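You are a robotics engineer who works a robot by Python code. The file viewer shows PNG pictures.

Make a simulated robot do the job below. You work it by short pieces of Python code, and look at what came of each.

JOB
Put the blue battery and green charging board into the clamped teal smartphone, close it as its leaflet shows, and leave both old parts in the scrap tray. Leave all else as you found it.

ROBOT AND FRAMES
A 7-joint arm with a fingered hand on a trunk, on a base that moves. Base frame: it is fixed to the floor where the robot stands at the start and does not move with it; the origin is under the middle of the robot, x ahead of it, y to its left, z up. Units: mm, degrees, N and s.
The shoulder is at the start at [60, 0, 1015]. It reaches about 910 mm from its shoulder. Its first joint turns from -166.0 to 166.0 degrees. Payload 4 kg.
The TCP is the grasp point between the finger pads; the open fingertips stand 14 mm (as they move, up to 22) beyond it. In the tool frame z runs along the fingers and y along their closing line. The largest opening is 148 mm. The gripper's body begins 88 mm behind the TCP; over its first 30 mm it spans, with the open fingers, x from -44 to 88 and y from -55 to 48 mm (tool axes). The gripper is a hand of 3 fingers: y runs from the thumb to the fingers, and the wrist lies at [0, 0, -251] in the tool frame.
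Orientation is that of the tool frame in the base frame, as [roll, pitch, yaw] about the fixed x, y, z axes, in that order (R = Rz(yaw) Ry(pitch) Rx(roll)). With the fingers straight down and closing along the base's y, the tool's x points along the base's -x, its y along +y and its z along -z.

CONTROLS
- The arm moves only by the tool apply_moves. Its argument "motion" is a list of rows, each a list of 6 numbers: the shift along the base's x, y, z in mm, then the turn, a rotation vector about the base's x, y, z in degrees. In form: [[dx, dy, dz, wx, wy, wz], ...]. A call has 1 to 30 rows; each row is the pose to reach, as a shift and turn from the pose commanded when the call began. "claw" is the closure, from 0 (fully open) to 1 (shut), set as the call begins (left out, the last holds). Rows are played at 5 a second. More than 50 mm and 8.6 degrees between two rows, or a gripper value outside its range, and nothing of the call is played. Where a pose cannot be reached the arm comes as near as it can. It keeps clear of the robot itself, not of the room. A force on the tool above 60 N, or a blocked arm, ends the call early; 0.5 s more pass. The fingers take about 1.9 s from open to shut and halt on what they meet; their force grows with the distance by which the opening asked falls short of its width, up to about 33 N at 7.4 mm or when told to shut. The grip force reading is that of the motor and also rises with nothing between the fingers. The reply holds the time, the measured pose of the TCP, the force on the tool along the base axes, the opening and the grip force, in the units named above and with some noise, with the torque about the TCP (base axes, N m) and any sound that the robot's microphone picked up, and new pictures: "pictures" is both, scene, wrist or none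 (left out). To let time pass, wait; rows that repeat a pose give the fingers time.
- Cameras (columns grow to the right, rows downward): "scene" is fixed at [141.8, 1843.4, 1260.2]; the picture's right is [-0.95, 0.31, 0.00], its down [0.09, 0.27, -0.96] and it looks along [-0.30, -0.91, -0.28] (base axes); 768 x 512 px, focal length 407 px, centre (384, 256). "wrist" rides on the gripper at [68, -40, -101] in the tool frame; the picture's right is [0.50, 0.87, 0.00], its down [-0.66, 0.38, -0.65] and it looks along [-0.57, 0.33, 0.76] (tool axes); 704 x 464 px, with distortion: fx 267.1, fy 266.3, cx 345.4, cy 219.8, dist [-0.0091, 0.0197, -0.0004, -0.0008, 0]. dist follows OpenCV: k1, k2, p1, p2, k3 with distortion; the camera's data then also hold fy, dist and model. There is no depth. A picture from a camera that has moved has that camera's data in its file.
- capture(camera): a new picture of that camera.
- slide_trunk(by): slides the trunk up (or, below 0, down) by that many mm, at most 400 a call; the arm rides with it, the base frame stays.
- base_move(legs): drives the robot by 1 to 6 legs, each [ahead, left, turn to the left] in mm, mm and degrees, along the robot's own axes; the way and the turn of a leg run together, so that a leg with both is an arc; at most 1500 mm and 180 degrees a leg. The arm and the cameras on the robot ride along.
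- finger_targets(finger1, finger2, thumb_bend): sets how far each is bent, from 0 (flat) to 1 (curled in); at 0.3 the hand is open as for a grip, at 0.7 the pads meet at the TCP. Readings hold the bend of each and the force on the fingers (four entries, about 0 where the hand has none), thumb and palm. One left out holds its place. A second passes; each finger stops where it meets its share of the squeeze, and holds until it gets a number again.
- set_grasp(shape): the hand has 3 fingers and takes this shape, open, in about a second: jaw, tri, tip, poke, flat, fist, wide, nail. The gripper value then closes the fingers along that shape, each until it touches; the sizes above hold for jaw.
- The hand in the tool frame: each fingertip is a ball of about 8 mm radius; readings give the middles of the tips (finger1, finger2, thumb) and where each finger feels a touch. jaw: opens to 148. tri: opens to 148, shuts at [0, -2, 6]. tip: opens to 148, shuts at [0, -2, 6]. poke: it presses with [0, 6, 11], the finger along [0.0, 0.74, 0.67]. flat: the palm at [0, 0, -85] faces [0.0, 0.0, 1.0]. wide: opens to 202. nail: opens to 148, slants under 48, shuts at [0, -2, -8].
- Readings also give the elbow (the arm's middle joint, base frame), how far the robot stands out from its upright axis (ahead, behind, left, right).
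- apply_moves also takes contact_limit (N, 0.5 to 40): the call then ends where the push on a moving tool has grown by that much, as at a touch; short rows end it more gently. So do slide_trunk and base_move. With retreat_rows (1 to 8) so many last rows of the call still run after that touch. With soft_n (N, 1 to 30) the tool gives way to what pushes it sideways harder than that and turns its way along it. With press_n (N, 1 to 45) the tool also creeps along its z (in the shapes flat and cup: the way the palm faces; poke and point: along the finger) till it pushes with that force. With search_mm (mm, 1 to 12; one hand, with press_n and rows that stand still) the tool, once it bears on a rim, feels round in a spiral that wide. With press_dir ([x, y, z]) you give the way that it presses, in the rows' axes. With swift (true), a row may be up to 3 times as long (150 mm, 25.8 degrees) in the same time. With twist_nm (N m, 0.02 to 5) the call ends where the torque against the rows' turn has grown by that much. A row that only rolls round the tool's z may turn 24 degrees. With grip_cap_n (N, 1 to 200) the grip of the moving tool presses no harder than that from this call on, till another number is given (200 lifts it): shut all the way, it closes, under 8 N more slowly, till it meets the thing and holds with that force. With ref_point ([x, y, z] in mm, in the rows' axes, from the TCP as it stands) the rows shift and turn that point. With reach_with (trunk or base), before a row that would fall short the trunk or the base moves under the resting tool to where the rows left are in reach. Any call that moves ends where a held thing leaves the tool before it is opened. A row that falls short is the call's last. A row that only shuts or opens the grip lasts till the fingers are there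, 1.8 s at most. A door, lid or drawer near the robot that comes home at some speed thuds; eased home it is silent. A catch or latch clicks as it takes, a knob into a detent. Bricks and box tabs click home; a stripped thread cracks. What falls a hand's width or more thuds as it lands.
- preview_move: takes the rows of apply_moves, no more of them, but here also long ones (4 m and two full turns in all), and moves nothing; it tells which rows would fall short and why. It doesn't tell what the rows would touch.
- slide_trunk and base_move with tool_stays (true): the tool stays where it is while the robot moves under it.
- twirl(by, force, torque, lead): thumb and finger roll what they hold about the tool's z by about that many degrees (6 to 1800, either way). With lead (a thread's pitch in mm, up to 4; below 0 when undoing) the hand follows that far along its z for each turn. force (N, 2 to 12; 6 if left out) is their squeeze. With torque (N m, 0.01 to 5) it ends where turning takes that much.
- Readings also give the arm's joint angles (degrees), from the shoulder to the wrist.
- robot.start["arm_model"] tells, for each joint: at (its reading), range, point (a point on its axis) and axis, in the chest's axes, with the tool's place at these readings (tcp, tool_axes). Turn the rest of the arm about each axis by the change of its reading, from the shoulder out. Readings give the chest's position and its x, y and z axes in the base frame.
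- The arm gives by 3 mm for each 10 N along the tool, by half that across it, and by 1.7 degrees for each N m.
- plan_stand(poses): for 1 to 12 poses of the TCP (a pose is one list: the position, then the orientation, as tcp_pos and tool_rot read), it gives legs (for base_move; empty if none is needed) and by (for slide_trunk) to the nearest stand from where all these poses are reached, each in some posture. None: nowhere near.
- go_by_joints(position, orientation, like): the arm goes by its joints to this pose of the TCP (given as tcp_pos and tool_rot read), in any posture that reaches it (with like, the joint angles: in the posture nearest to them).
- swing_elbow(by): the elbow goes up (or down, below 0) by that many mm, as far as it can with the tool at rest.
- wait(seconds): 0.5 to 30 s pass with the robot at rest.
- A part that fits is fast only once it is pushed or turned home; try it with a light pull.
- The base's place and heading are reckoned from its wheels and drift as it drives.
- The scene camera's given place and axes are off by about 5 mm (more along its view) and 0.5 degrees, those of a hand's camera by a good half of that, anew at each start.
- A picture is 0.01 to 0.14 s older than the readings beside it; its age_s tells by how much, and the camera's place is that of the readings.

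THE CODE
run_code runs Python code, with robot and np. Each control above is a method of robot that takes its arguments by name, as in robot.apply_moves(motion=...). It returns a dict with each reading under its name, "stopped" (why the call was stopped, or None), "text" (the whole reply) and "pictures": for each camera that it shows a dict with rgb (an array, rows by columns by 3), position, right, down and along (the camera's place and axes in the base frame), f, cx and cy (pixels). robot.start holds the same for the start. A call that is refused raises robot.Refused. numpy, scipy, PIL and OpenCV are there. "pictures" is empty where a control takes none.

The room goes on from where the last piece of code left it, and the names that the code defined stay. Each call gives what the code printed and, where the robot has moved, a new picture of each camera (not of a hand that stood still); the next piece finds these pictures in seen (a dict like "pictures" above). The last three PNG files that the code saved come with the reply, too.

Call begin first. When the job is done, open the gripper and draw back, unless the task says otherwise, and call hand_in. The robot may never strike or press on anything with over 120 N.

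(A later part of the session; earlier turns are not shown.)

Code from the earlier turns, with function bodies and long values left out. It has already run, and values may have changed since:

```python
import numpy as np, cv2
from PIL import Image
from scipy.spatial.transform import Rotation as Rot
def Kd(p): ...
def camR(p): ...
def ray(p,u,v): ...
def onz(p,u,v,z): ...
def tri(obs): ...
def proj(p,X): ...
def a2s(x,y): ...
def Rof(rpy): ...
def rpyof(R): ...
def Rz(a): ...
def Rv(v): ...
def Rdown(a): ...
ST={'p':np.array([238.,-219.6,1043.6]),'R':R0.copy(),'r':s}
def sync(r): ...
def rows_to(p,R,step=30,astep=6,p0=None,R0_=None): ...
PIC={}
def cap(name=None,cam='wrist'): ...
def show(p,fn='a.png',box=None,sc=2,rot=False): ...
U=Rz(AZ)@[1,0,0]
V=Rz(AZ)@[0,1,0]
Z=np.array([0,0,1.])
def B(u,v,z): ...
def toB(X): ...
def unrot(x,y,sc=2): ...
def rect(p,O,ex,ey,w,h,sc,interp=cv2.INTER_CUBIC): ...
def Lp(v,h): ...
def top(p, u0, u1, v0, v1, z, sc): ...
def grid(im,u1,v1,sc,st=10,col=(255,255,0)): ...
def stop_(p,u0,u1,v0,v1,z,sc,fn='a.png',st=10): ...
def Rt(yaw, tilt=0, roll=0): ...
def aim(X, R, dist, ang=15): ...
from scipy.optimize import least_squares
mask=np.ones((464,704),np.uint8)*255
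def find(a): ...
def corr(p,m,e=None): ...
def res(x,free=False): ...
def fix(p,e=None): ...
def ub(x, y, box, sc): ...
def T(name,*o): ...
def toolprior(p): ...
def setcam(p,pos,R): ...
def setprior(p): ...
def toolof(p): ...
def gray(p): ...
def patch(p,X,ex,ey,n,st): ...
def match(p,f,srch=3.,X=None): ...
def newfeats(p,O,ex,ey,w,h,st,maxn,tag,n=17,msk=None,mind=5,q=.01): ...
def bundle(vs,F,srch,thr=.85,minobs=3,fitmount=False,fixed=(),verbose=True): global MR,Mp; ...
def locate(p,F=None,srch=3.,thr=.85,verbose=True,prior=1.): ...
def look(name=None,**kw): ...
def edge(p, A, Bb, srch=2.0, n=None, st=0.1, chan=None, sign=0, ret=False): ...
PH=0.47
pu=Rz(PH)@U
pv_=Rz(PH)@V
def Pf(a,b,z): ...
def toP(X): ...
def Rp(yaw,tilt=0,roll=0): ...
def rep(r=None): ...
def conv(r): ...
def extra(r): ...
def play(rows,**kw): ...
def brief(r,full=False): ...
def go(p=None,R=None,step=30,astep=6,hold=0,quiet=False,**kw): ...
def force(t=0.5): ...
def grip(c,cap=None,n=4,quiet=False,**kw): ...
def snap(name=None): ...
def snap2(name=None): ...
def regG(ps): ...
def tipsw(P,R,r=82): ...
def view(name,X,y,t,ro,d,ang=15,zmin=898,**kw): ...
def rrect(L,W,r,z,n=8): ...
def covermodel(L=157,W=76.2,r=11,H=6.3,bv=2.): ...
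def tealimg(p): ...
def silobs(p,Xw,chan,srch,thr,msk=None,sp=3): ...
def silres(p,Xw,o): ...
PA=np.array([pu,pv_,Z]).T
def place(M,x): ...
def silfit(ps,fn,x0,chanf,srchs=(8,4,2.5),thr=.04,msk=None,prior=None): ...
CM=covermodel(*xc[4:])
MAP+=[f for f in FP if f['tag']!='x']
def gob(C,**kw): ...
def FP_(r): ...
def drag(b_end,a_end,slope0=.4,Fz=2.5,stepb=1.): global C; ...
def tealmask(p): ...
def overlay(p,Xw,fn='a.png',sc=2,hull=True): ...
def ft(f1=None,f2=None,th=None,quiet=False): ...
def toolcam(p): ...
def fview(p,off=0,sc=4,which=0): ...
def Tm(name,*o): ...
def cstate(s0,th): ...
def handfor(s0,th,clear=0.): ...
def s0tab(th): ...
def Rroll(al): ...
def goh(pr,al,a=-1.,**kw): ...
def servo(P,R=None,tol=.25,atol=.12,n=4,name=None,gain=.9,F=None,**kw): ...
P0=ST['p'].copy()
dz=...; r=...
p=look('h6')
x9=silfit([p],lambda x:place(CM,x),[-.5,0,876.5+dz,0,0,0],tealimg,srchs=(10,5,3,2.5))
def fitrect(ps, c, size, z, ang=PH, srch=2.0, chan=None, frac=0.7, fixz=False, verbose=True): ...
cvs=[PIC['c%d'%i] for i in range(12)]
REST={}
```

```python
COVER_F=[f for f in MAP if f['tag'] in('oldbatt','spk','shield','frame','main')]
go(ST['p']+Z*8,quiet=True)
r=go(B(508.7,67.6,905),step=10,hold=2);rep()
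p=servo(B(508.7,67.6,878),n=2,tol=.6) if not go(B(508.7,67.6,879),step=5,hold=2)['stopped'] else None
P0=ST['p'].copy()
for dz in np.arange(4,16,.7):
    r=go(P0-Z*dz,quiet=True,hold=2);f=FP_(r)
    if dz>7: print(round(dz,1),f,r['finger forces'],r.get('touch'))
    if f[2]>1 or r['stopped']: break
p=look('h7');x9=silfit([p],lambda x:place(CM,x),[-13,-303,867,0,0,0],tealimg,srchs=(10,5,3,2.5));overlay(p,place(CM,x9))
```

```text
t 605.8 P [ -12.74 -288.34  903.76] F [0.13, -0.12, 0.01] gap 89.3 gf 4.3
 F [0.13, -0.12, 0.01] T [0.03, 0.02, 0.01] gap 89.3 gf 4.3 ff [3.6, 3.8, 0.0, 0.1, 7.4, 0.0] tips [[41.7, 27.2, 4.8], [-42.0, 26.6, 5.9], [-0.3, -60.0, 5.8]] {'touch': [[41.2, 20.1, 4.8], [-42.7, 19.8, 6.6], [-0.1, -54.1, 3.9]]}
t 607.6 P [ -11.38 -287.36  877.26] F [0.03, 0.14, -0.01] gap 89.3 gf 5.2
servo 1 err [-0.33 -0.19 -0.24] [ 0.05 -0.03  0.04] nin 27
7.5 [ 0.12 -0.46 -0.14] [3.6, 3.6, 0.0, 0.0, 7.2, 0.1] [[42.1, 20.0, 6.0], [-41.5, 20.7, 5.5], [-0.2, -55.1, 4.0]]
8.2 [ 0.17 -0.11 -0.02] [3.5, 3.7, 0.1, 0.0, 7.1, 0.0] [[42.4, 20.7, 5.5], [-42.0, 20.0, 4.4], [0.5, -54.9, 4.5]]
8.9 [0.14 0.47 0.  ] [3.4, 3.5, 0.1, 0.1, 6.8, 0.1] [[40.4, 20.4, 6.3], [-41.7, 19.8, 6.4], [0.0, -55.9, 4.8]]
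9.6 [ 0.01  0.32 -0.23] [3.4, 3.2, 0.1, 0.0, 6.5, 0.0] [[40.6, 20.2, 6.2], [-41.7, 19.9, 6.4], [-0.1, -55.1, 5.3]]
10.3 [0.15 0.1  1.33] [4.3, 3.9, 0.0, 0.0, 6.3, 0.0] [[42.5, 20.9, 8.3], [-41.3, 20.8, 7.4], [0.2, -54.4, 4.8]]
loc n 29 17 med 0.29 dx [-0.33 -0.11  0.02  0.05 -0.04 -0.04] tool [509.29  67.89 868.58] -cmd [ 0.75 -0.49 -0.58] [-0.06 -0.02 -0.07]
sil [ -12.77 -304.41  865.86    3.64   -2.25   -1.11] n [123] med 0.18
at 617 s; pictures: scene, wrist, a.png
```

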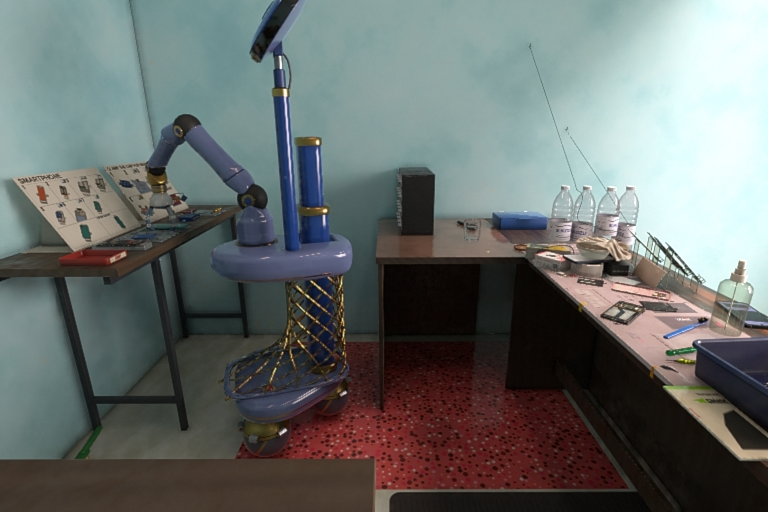

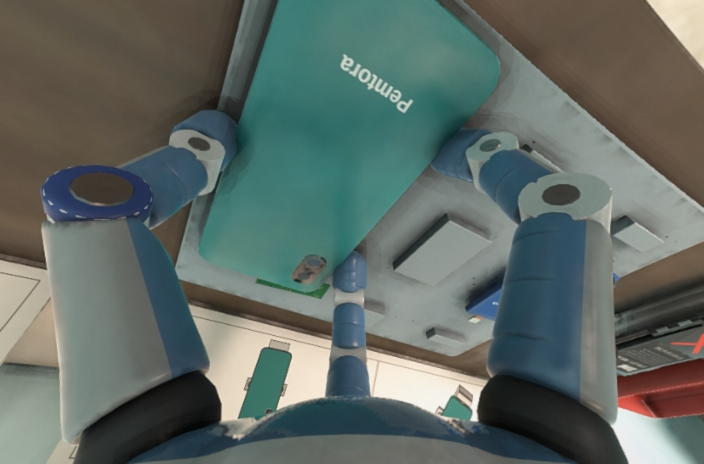

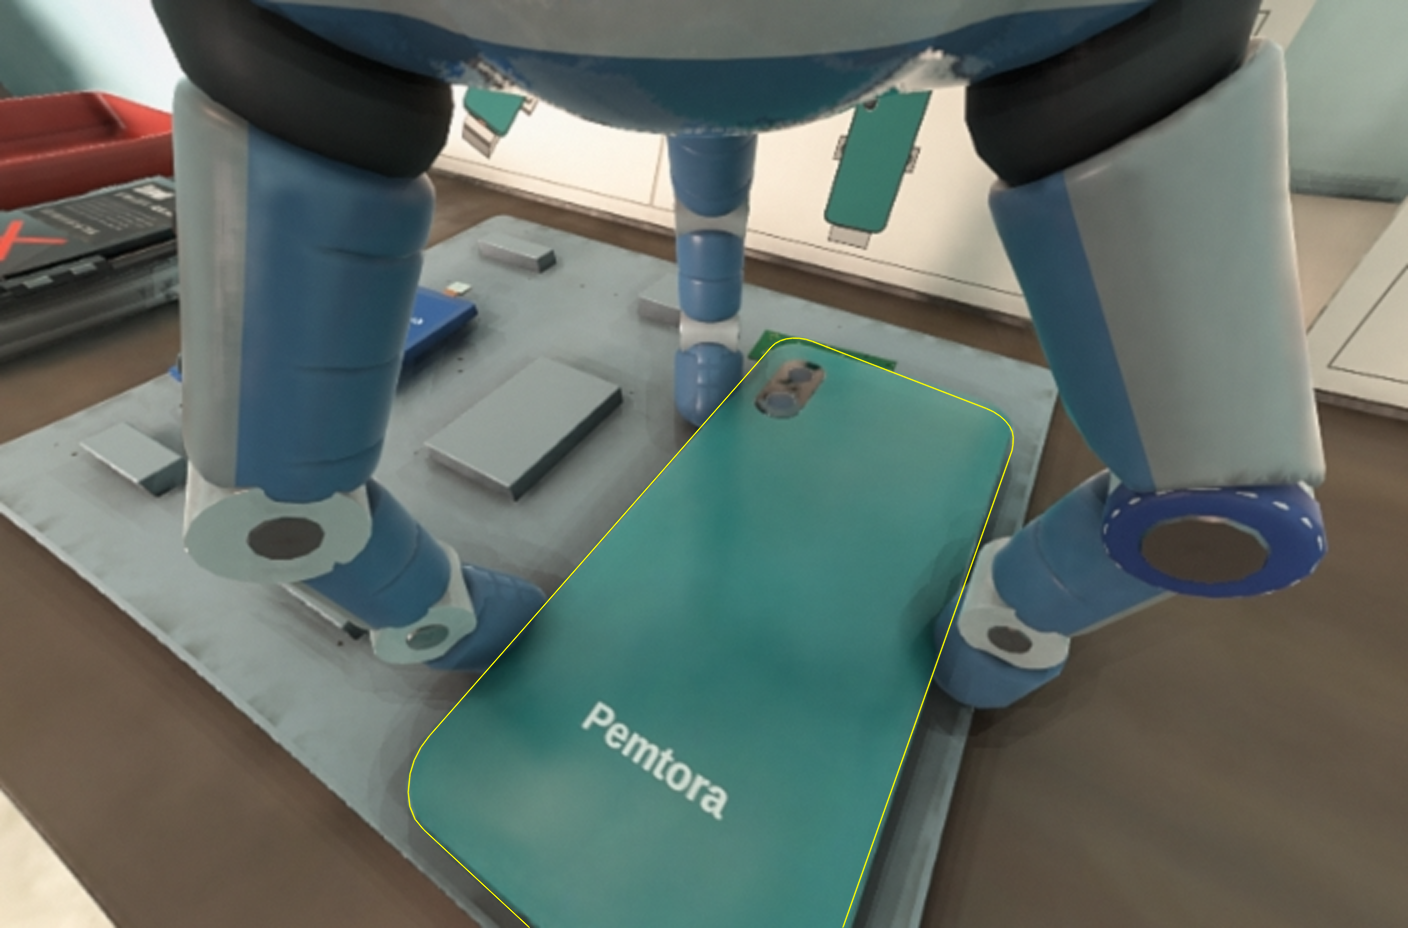

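```python
go(ST['p']+Z*.4,quiet=True)
grip(.17,n=10)
go(ST['p']+Z*50,step=10)
grip(0,30,n=4,quiet=True)
view('k0',B(530,70,865),0,0,0,200)
xr=silfit([PIC['k0']],lambda x:place(CM,x),[-13,-303,866,0,0,0],tealimg,srchs=(10,5,3,2.5))
stop_(PIC['k0'],410,640,-10,170,865,4,'c.png')
PV=[]
for i,a in enumerate([(B(480,355,872),0,0,0,140),(B(555,355,872),0,0,0,140),(B(470,355,872),0,-28,0,150),(B(480,350,872),-60,0,0,140),(B(560,350,872),-60,0,0,140),(B(550,365,872),-95,-25,0,150),(B(480,365,872),-95,-25,0,150),(B(560,345,872),50,-10,0,140),(B(470,345,872),50,-10,0,140),(B(520,335,872),90,-25,0,150)]):
    PV.append(view('u%d'%i,*a,ang=18,zmin=890))
go(B(500,340,950),Rt(0))
show(PIC['u5'],'a.png',box=(160,0,540,280),sc=4,rot=True)
show(PIC['u6'],'b.png',box=(160,0,540,280),sc=4,rot=True)
```

```text
F [0.02, -0.07, 0.33] T [0.0, -0.01, -0.03] gap 123.6 gf 0.1 ff [0.0, 0.1, 0.0, 0.0, 0.1, 0.1] tips [[60.0, 34.2, 5.6], [-60.4, 34.9, 6.6], [0.0, -70.8, 5.5]] {}
t 622.3 P [ -11.29 -285.75  919.76] F [0.2, -1.0, 1.2] gap 123.6 gf 0.1
loc n 42 34 med 0.18 dx [-0.48 -0.11  0.5  -0.05  0.03 -0.  ] tool [522.11  69.64 942.24] -cmd [ 0.03 -0.47 -1.88] [ 0.   -0.01  0.04]
sil [  -9.71 -305.28  865.84    1.34    1.06   -0.62] n [97] med 0.17
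loc n 93 90 med 0.13 dx [-0.16 -0.48 -0.1   0.07  0.09  0.03] tool [504.75 354.36 898.74] -cmd [-0.1  -0.75 -1.36] [-0.04  0.03  0.06]
loc n 97 91 med 0.12 dx [-0.06 -0.13  0.73  0.   -0.02  0.05] tool [579.94 353.19 898.57] -cmd [ 0.09 -1.92 -1.53] [-0.08  0.03  0.04]
loc n 86 81 med 0.16 dx [-0.74 -0.07 -0.08 -0.08  0.03  0.02] tool [470.54 355.8  913.34] -cmd [-0.46  0.69 -1.46] [ 0.06  0.01 -0.08]
loc n 137 132 med 0.16 dx [-0.57  0.94  0.09 -0.05  0.02  0.03] tool [492.24 328.35 899.2 ] -cmd [-0.28 -0.19 -0.89] [ 0.14 -0.14  0.03]
loc n 163 158 med 0.14 dx [ 0.23 -0.3   0.03 -0.07  0.   -0.01] tool [572.43 328.73 900.25] -cmd [-0.09  0.19  0.16] [ 0.19 -0.15  0.05]
loc n 74 69 med 0.17 dx [ 0.99  0.69 -0.29 -0.   -0.    0.11] tool [549.11 361.49 913.75] -cmd [-0.72 -0.27 -0.94] [ 0.1  -0.12  0.25]
loc n 71 66 med 0.15 dx [ 0.47  0.19 -0.34 -0.01 -0.02  0.06] tool [479.98 361.09 912.41] -cmd [ 0.15 -0.67 -2.27] [ 0.09 -0.09  0.22]
loc n 54 51 med 0.13 dx [ 0.79 -0.01 -0.16 -0.01 -0.04  0.03] tool [572.68 359.65 902.12] -cmd [ 0.17 -0.43 -1.86] [-0.15  0.28 -0.03]
loc n 73 67 med 0.15 dx [ 0.69 -0.04  0.81 -0.07  0.02  0.09] tool [482.12 359.91 904.52] -cmd [-0.39 -0.17  0.54] [-0.13  0.32 -0.05]
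loc n 57 55 med 0.14 dx [ 0.97 -0.42 -0.47 -0.03 -0.   -0.05] tool [519.98 336.94 913.41] -cmd [ 0.09 -1.31 -1.28] [-0.1  -0.03  0.08]
t 669.1 P [-17.03 -13.51 948.71] F [0.7, -0.4, 1.1] gap 147.4 gf 0.0
at 669 s; pictures: scene, wrist, c.png, a.png, b.png
```

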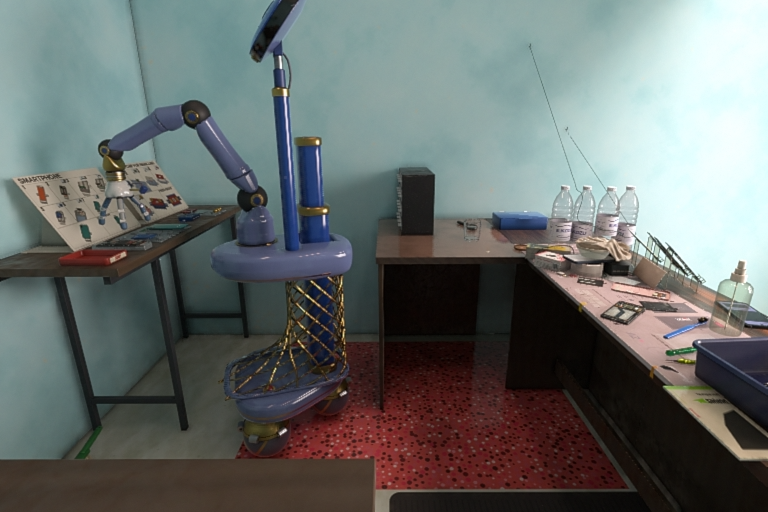

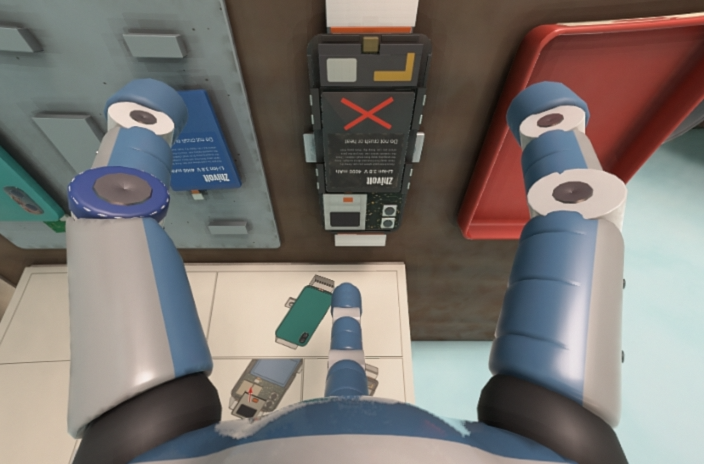

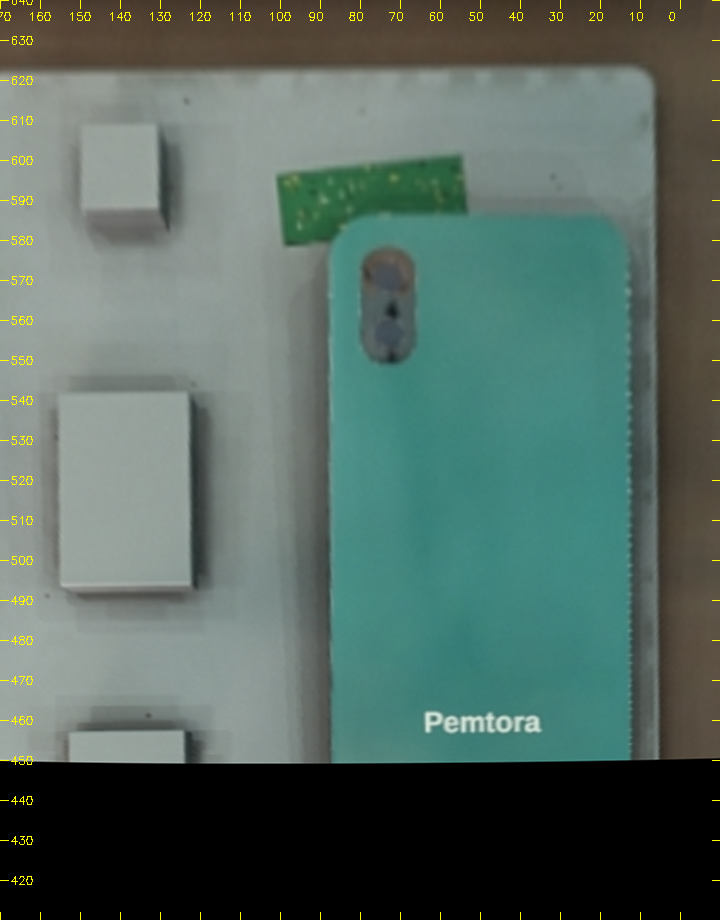

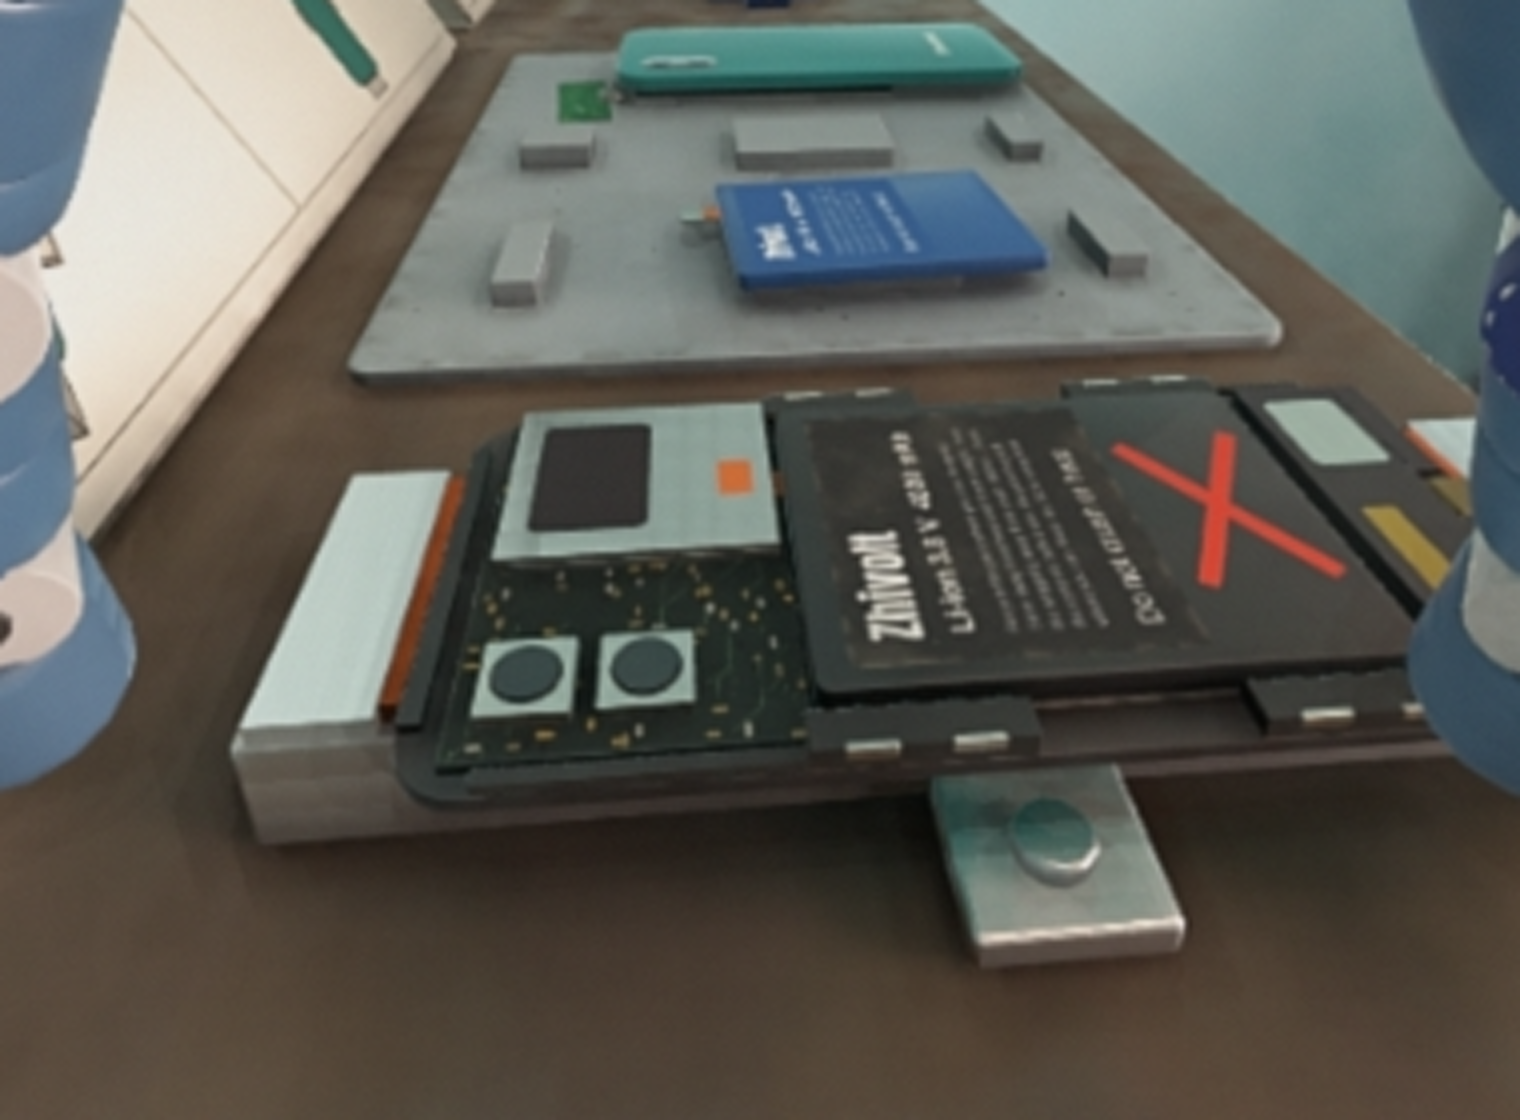

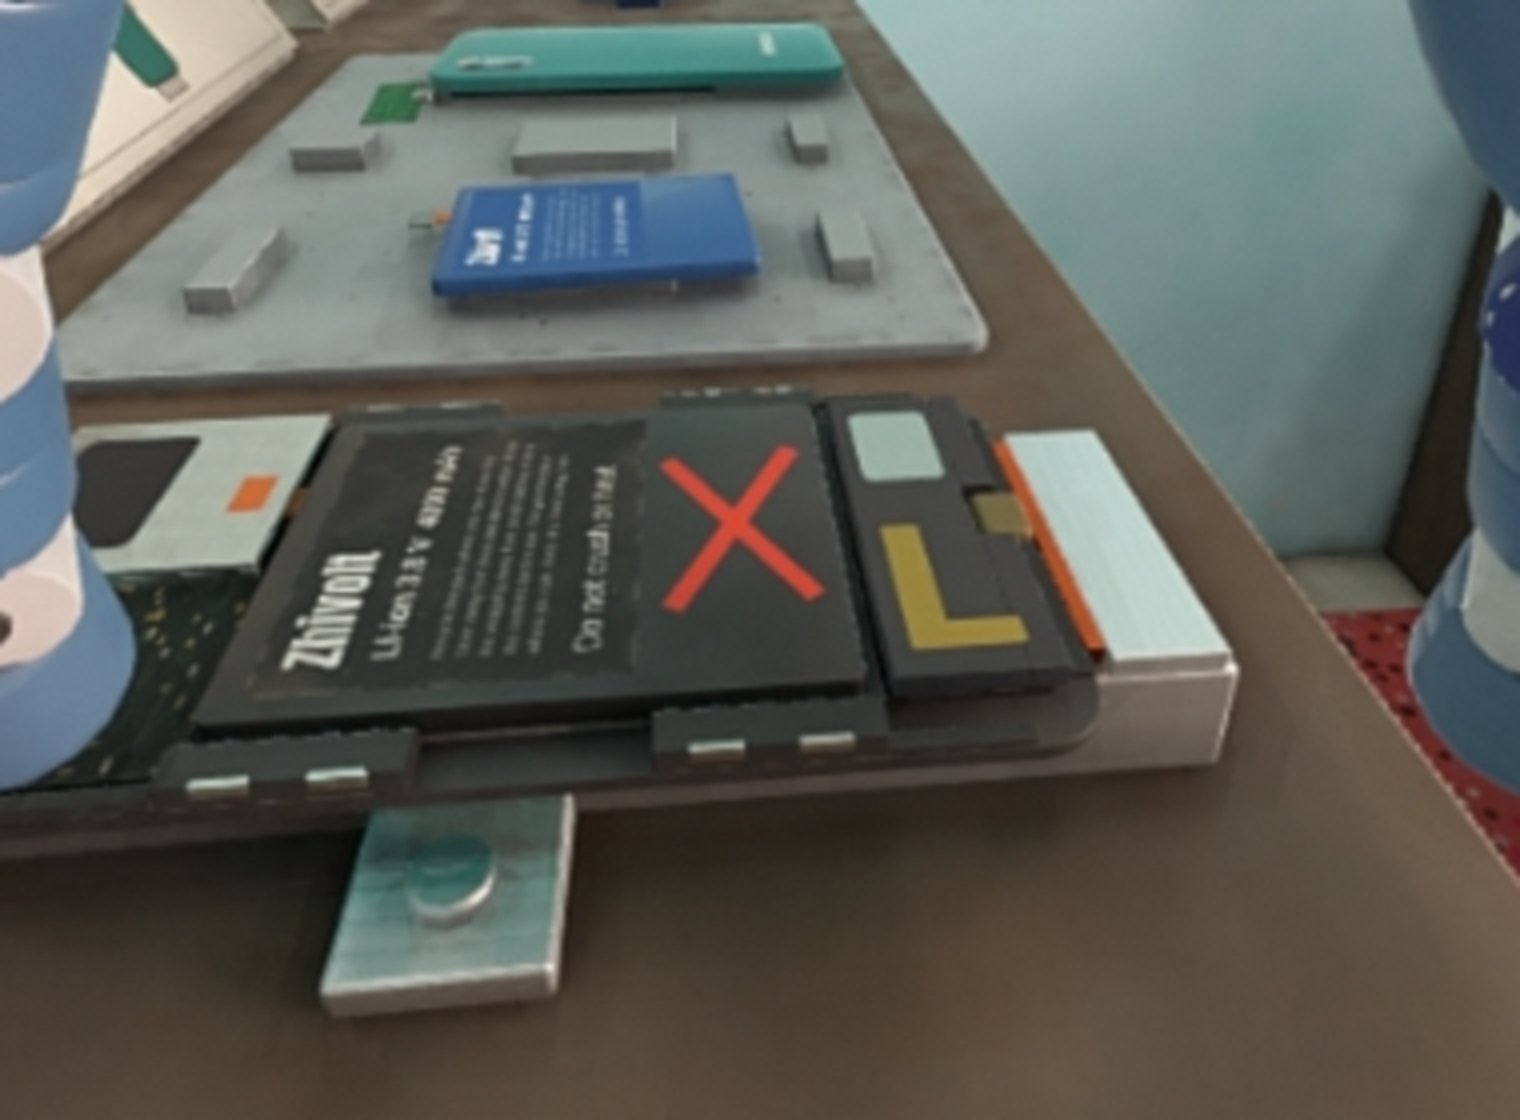

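```python
FP=newfeats(PIC['u1'],Pf(97,40,872),-pv_,-pu,80,72,.3,90,'ph',mind=3,q=.002)
FP+=newfeats(PIC['u0'],Pf(25,42,873),-pv_,-pu,84,125,.3,90,'ph',mind=4,q=.002)
FP+=newfeats(PIC['u6'],Pf(25,56,872),-pv_,-pu,30,125,.3,25,'ph',mind=4,q=.002)
FP+=newfeats(PIC['u9'],Pf(35,-30,872),-pv_,-pu,30,100,.3,25,'ph',mind=4,q=.002)
OLD=[f for f in MAP if f['tag'] in('mat','batt','leaf')]
refs=list({id(f['ref']):f['ref'] for f in OLD}.values())
out=bundle(PV+refs,FP+[dict(f) for f in OLD],3,minobs=4,fixed=refs);out=bundle(PV+refs,out,1.5,minobs=4,fixed=refs)
FP=[f for f in out if f['tag']=='ph']
def ptop(p,a0,a1,b0,b1,z,sc): return rect(p,Pf(a1,b1,z),-pv_,-pu,b1-b0,a1-a0,sc)
def gam(im,g=.55,k=1.15): return np.clip(255*k*(np.clip(im,0,255)/255.)**g,0,255).astype(np.uint8)
def pgrid(im,a1,b1,sc,st=5): return grid(im,a1,b1,sc,st)
def fuse(ps,a0,a1,b0,b1,z,sc):
    S_=0;W_=0
    for p in ps:
        q=dict(p);q['rgb']=cv2.erode(mask,np.ones((3,3),np.uint8));w=(ptop(q,a0,a1,b0,b1,z,sc)>250)[...,None]*1.
        S_=S_+ptop(p,a0,a1,b0,b1,z,sc)*w;W_=W_+w
    return S_/(W_+1e-6)
im=gam(fuse([PIC[k] for k in('u1','u4','u7')],15,100,-45,45,873.4,12))
Image.fromarray(pgrid(im,100,45,12)).save('a.png')
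im=gam(fuse([PIC[k] for k in('u0','u3','u8')],-100,-15,-45,45,873.4,12))
Image.fromarray(pgrid(im,-15,45,12)).save('b.png')
im=gam(ptop(PIC['u0'],-100,100,-55,55,872,6)).copy()
for f in FP:
    X=toP(f['X']);c=(int((55-X[1])*6),int((100-X[0])*6));cv2.circle(im,c,2,(255,255,0),-1);cv2.putText(im,'%.1f'%(X[2]-800),(c[0]+2,c[1]),0,.38,(0,255,255),1)
Image.fromarray(im).save('c.png')
```

```text
feats 391 293 281 obs 1997 med px 0.086 mount [ 66.44 -39.63 -98.99] [-40.93   0.06  59.69] [165 138 109 199 208 129 104 105 134  98 141 125 135 147  60]
feats 281 281 281 obs 1979 med px 0.085 mount [ 66.44 -39.63 -98.99] [-40.93   0.06  59.69] [162 141 108 193 212 133 109 106 136 103 132 117 130 138  59]
at 669 s; pictures: a.png, b.png, c.png
```

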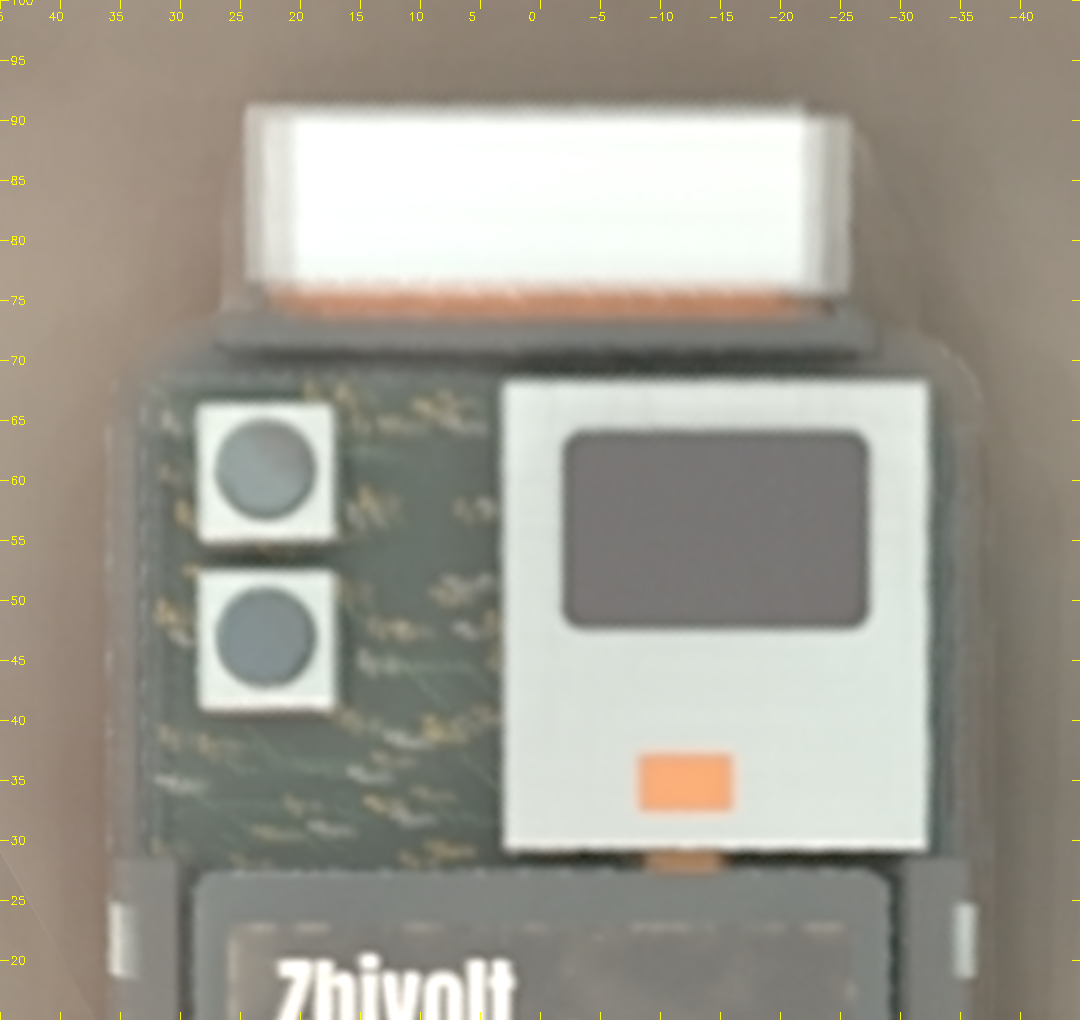

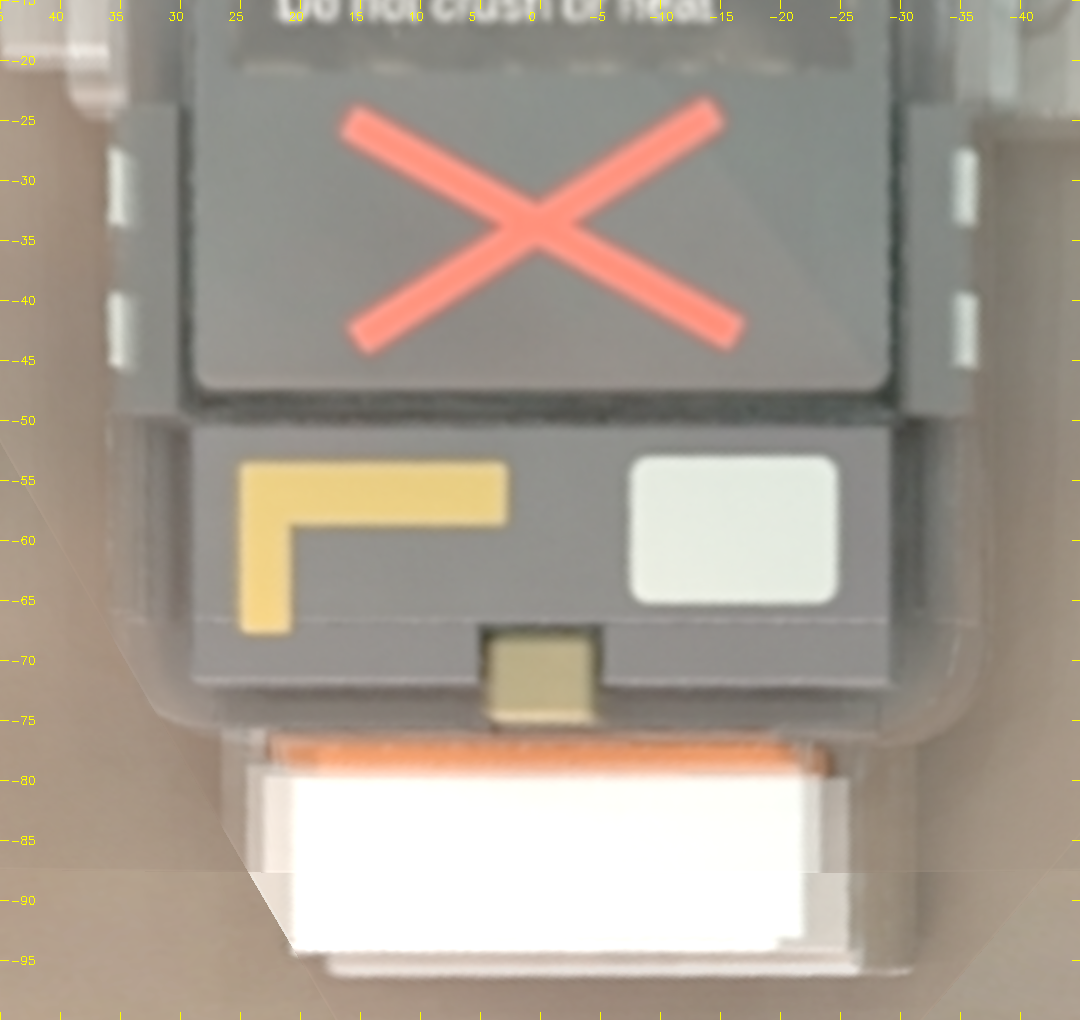

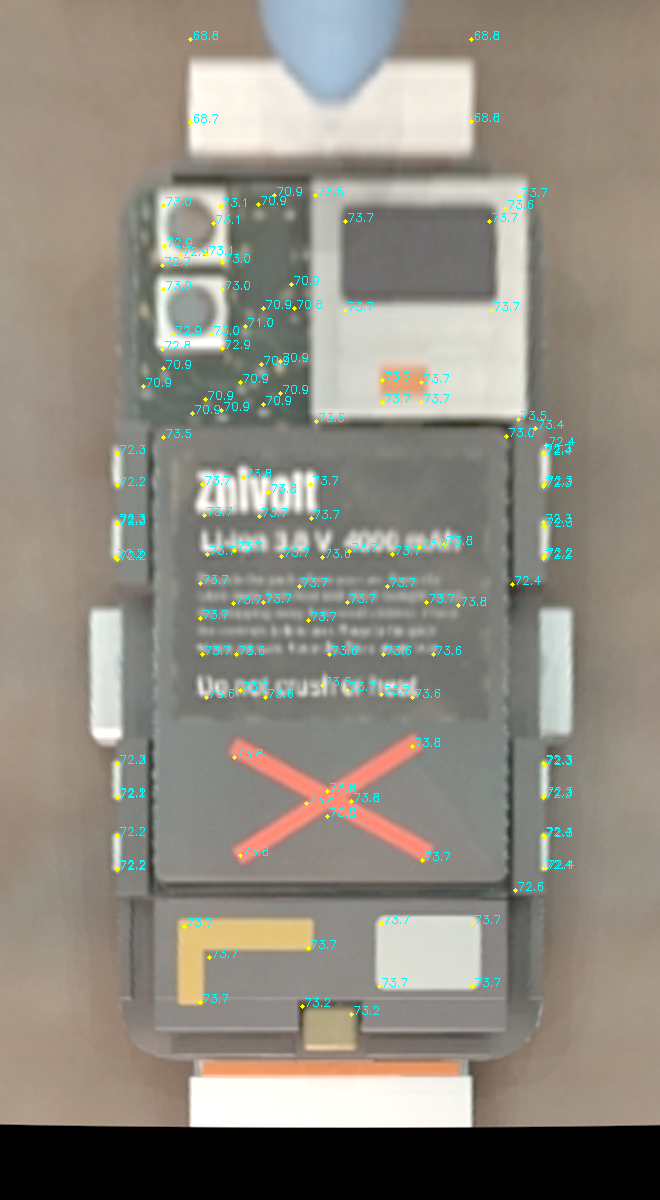

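```python
for f in FP:
    X=toP(f['X'])
    if X[2]<869.5: f['tag']='jaw'
    elif X[2]>873.3 and -48<X[0]<27.8 and abs(X[1])<29.5: f['tag']='oldbatt'
    elif X[0]<-50 and X[2]>873: f['tag']='spk'
    elif X[0]>28.5 and X[1]<5 and X[2]>873: f['tag']='shield'
    elif abs(X[1])>33 and X[2]<872.6: f['tag']='frame'
    elif X[0]>28 and X[1]>4: f['tag']='main'
    else: f['tag']='x'
MAP=[f for f in out if f['tag']!='x' and not(f['tag']=='mat' and toB(f['X'])[1]<90 and toB(f['X'])[0]<590)]
from collections import Counter;print(Counter(f['tag'] for f in MAP))
def side(p,b,a0,a1,z0=862,z1=880,sc=14):
    im=gam(rect(p,Pf(a0,b,z1),pu,-Z,a1-a0,z1-z0,sc),.5,1.3);im=np.ascontiguousarray(im)
    for z in range(z0,z1,2): y=int((z1-z)*sc);cv2.line(im,(0,y),(10,y),(255,255,0),1);cv2.putText(im,str(z),(12,y+4),0,.35,(255,255,0),1)
    for a in range(int(np.ceil(a0/5))*5,a1,5): x=int((a-a0)*sc);cv2.line(im,(x,0),(x,8),(255,255,0),1);cv2.putText(im,str(a),(x-8,20),0,.35,(255,255,0),1)
    return im
def endv(p,a,b0,b1,z0=862,z1=880,sc=14):
    im=gam(rect(p,Pf(a,b1,z1),-pv_,-Z,b1-b0,z1-z0,sc),.5,1.3);im=np.ascontiguousarray(im)
    for z in range(z0,z1,2): y=int((z1-z)*sc);cv2.line(im,(0,y),(10,y),(255,255,0),1);cv2.putText(im,str(z),(12,y+4),0,.35,(255,255,0),1)
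    for b in range(int(np.ceil(b0/5))*5,b1,5): x=int((b1-b)*sc);cv2.line(im,(x,0),(x,8),(255,255,0),1);cv2.putText(im,str(b),(x-8,20),0,.35,(255,255,0),1)
    return im
Image.fromarray(np.vstack([side(PIC['u9'],-32.4,0,85),side(PIC['u7'],-32.4,0,85),side(PIC['u5'],3.1,0,85),side(PIC['u5'],33,0,85)])).save('a.png')
Image.fromarray(np.vstack([side(PIC['u9'],-29.2,-85,0),side(PIC['u6'],29,-85,0),endv(PIC['u2'],-72,-42,43),endv(PIC['u2'],29.2,-42,43)])).save('b.png')
```

```text
Counter({'mat': 86, 'oldbatt': 46, 'frame': 32, 'main': 30, 'batt': 29, 'leaf': 26, 'shield': 14, 'spk': 10, 'jaw': 4})
at 669 s; pictures: a.png, b.png
```

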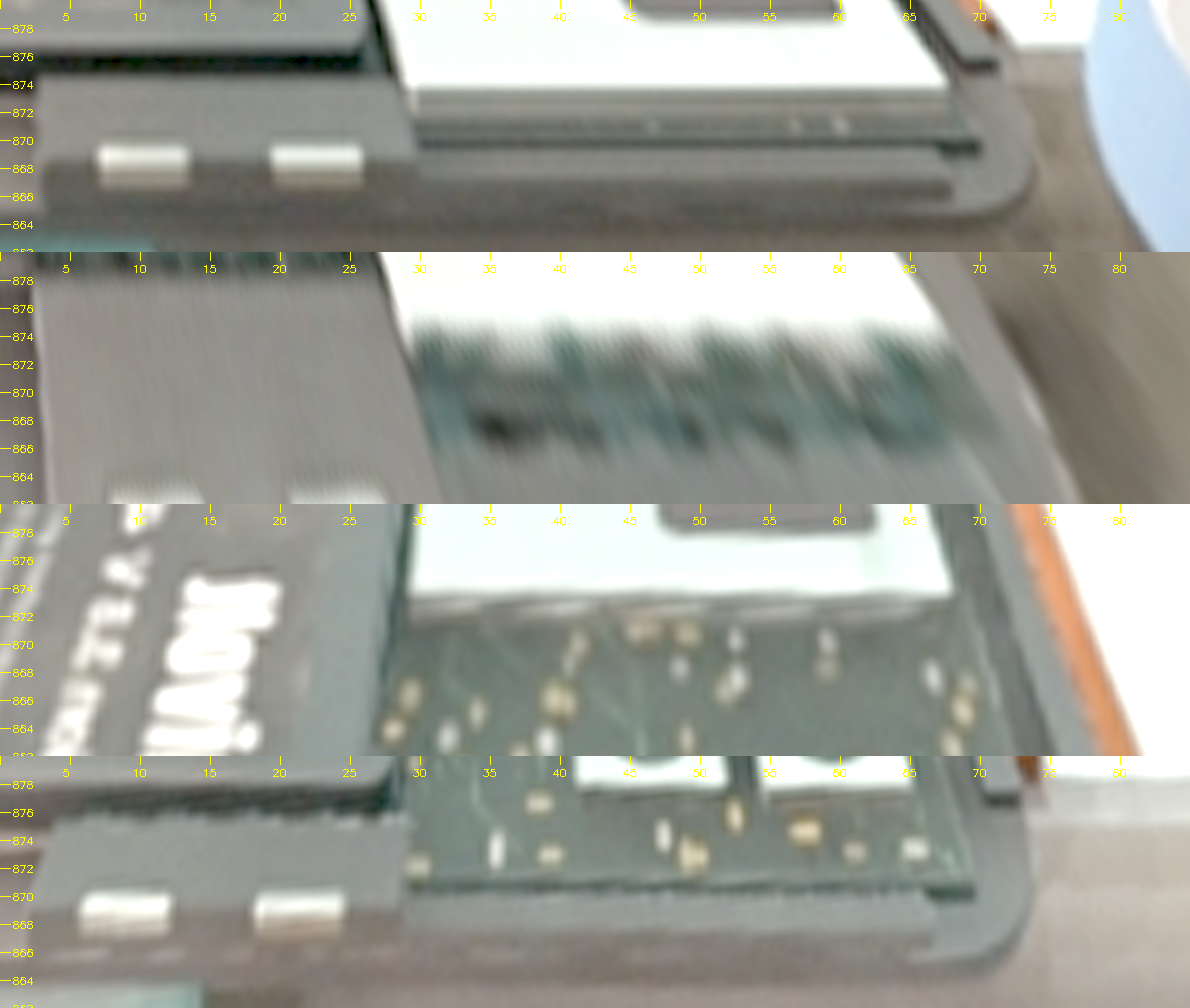

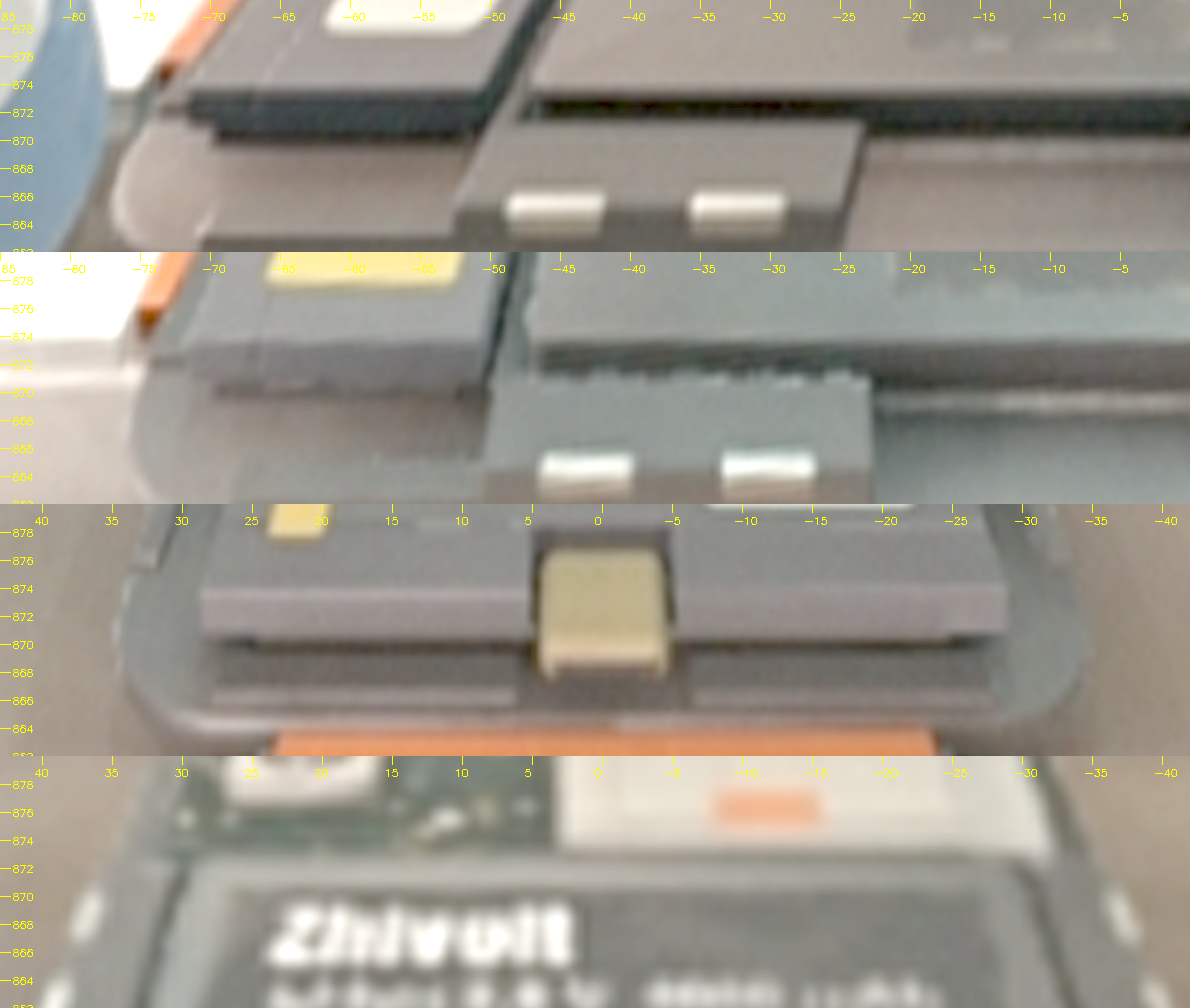

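```python
import time
def touches(n=6):
    T_=[];Tp=[];Fq=[]
    for i in range(n):
        f,r=force();t=r.get('touch') or [None]*3
        T_.append([x if x is not None else [np.nan]*3 for x in t]);Tp.append(r['fingertips']);ff=r['finger forces'];Fq.append([ff[0],ff[1],ff[4],*(f@PA)])
    import warnings
    with warnings.catch_warnings():
        warnings.simplefilter('ignore');return np.nanmean(np.array(T_,float),0),np.mean(Tp,0),np.mean(Fq,0)
ER=np.array([[.866,.5,0],[-.866,.5,0],[0,-1,0]]);EL=np.array([np.cross([0,0,1.],e) for e in ER])
def rlz(T_): return np.array([[t@e,t@l,t[2]] for t,e,l in zip(T_,ER,EL)])
def ffs(r): ff=r['finger forces'];return np.array([ff[0],ff[1],ff[4]])
def down(step=.3,maxd=8,thr=1.,crit=None,d=None):
    P0=ST['p'].copy();d=-Z if d is None else d
    for k in np.arange(step,maxd+1e-6,step):
        r=go(P0+d*k,quiet=True,hold=2)
        if r['stopped'] or (crit(r) if crit else ffs(r).sum()>thr): break
    return r
robot.set_grasp(shape='nail')
go(Pf(-10,0,900),Rp(30))
for c in (.85,.75,.68):
    grip(c,5,n=14,quiet=True);go(Pf(-10,0,880 if c>.7 else 882),step=5,hold=2)
    down(.4,10,thr=2.)
    p=look('pr',verbose=False);T_,Tp,Fq=touches()
    print(c,'gap',ST['r']['finger_gap'],'tool',toP(p['t']),'F',Fq);print(np.hstack([rlz(T_),rlz(Tp)]))
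    go(ST['p']+Z*10,quiet=True)
```

```text
t 671.6 P [-10.88   0.25 899.3 ] F [0.6, -0.4, 0.0] gap 147.4 gf 0.0
t 678.2 P [ -8.92  -1.84 879.4 ] F [0.08, 0.17, 0.02] gap 22.5 gf 0.2
0.85 gap 23.3 tool [ -9.81  -0.7  874.32] F [ 0.13  1.85  1.28  0.07 -0.12  3.52]
[[17.65 -0.03  1.2  18.37  0.09 -7.58]
 [17.06  0.59 -0.07 18.78 -0.34 -7.95]
 [18.5  -0.45  0.03 18.52 -0.02 -8.17]]
t 695.6 P [ -9.8   -0.76 879.  ] F [0.05, 0.05, -0.35] gap 35.9 gf 0.2
0.75 gap 37.0 tool [ -9.66  -0.89 874.44] F [ 0.12  2.5   0.37 -0.04 -0.11  2.99]
[[21.74  1.65  0.1  26.73 -0.31 -7.5 ]
 [21.28  0.81  0.07 25.93  0.88 -8.5 ]
 [26.53 -0.03 -0.5  26.28 -0.07 -7.72]]
t 713.8 P [ -9.74   0.31 881.4 ] F [-0.17, -0.18, -0.07] gap 48.4 gf 0.1
0.68 gap 48.3 tool [ -9.79  -0.86 874.79] F [ 0.02  2.33  0.03  0.51 -0.41  2.24]
[[  nan   nan   nan 32.31  0.17 -7.4 ]
 [27.    0.87 -0.07 31.35 -0.49 -8.2 ]
 [  nan   nan   nan 31.4  -0.1  -8.4 ]]
at 730 s; pictures: scene, wrist
```

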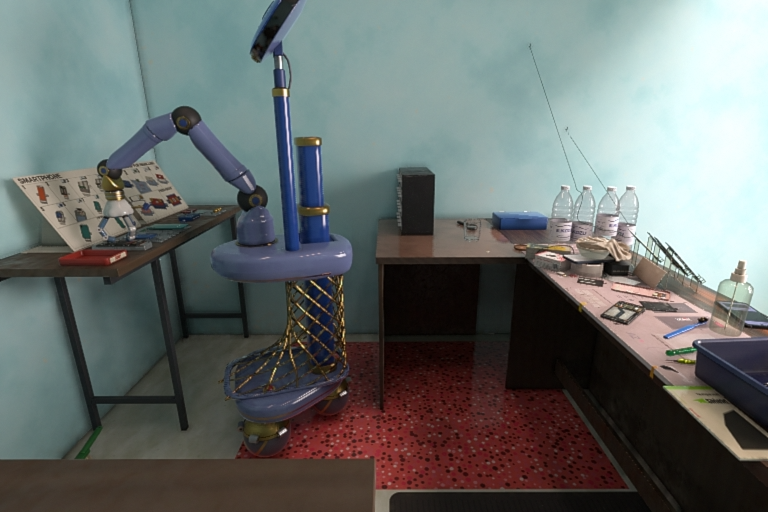

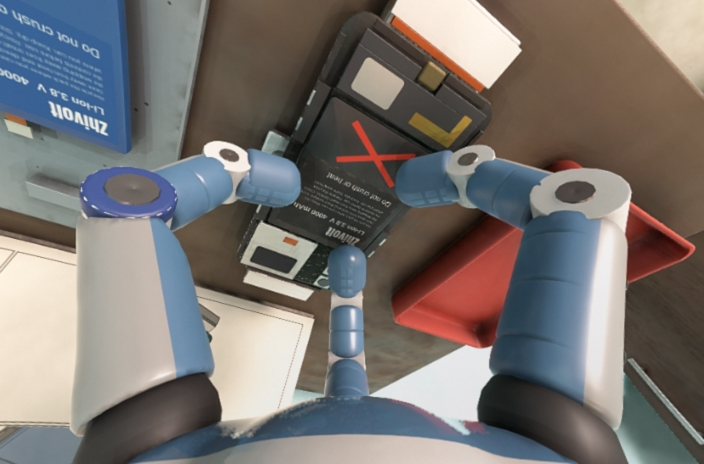

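```python
SH_SEAT=[dict(f) for f in MAP if f['tag']=='shield']
go(ST['p']+Z*25,quiet=True)
robot.set_grasp(shape='jaw');grip(.62,20,n=8)
Rs=Rv(pu*-.5)@Rp(-150)
go(Pf(20,-20,925),Rp(-60));go(Pf(48.75,-26.6,915),Rs)
go(Pf(48.75,-26.6,892),step=8,hold=2)
p=servo(Pf(48.75,-26.6,890.5),Rs,name='sh0');show(p,rot=False)
```

```text
F [0.0, -0.1, 0.03] T [0.01, 0.03, 0.03] gap 55.7 gf 0.1 ff [0.0, 0.1, 0.1, 0.0, 0.0, 0.0] tips [[31.6, 17.5, 5.8], [-31.3, 18.5, 7.1], [0.7, -35.7, 6.1]] {}
t 738.9 P [ 19.04 -19.13 923.71] F [0.1, 0.2, -0.2] gap 55.7 gf 0.1
t 742.5 P [ 48.84 -25.26 914.41] F [1.2, -0.8, -0.3] gap 55.7 gf 0.0
t 743.6 P [ 48.82 -26.76 891.11] F [0.31, 0.04, -0.35] gap 55.7 gf 0.0
servo 4 err [-0.63  0.42  0.53] [-0.01 -0.02 -0.13] nin 124
at 749 s; pictures: scene, wrist, a.png
```

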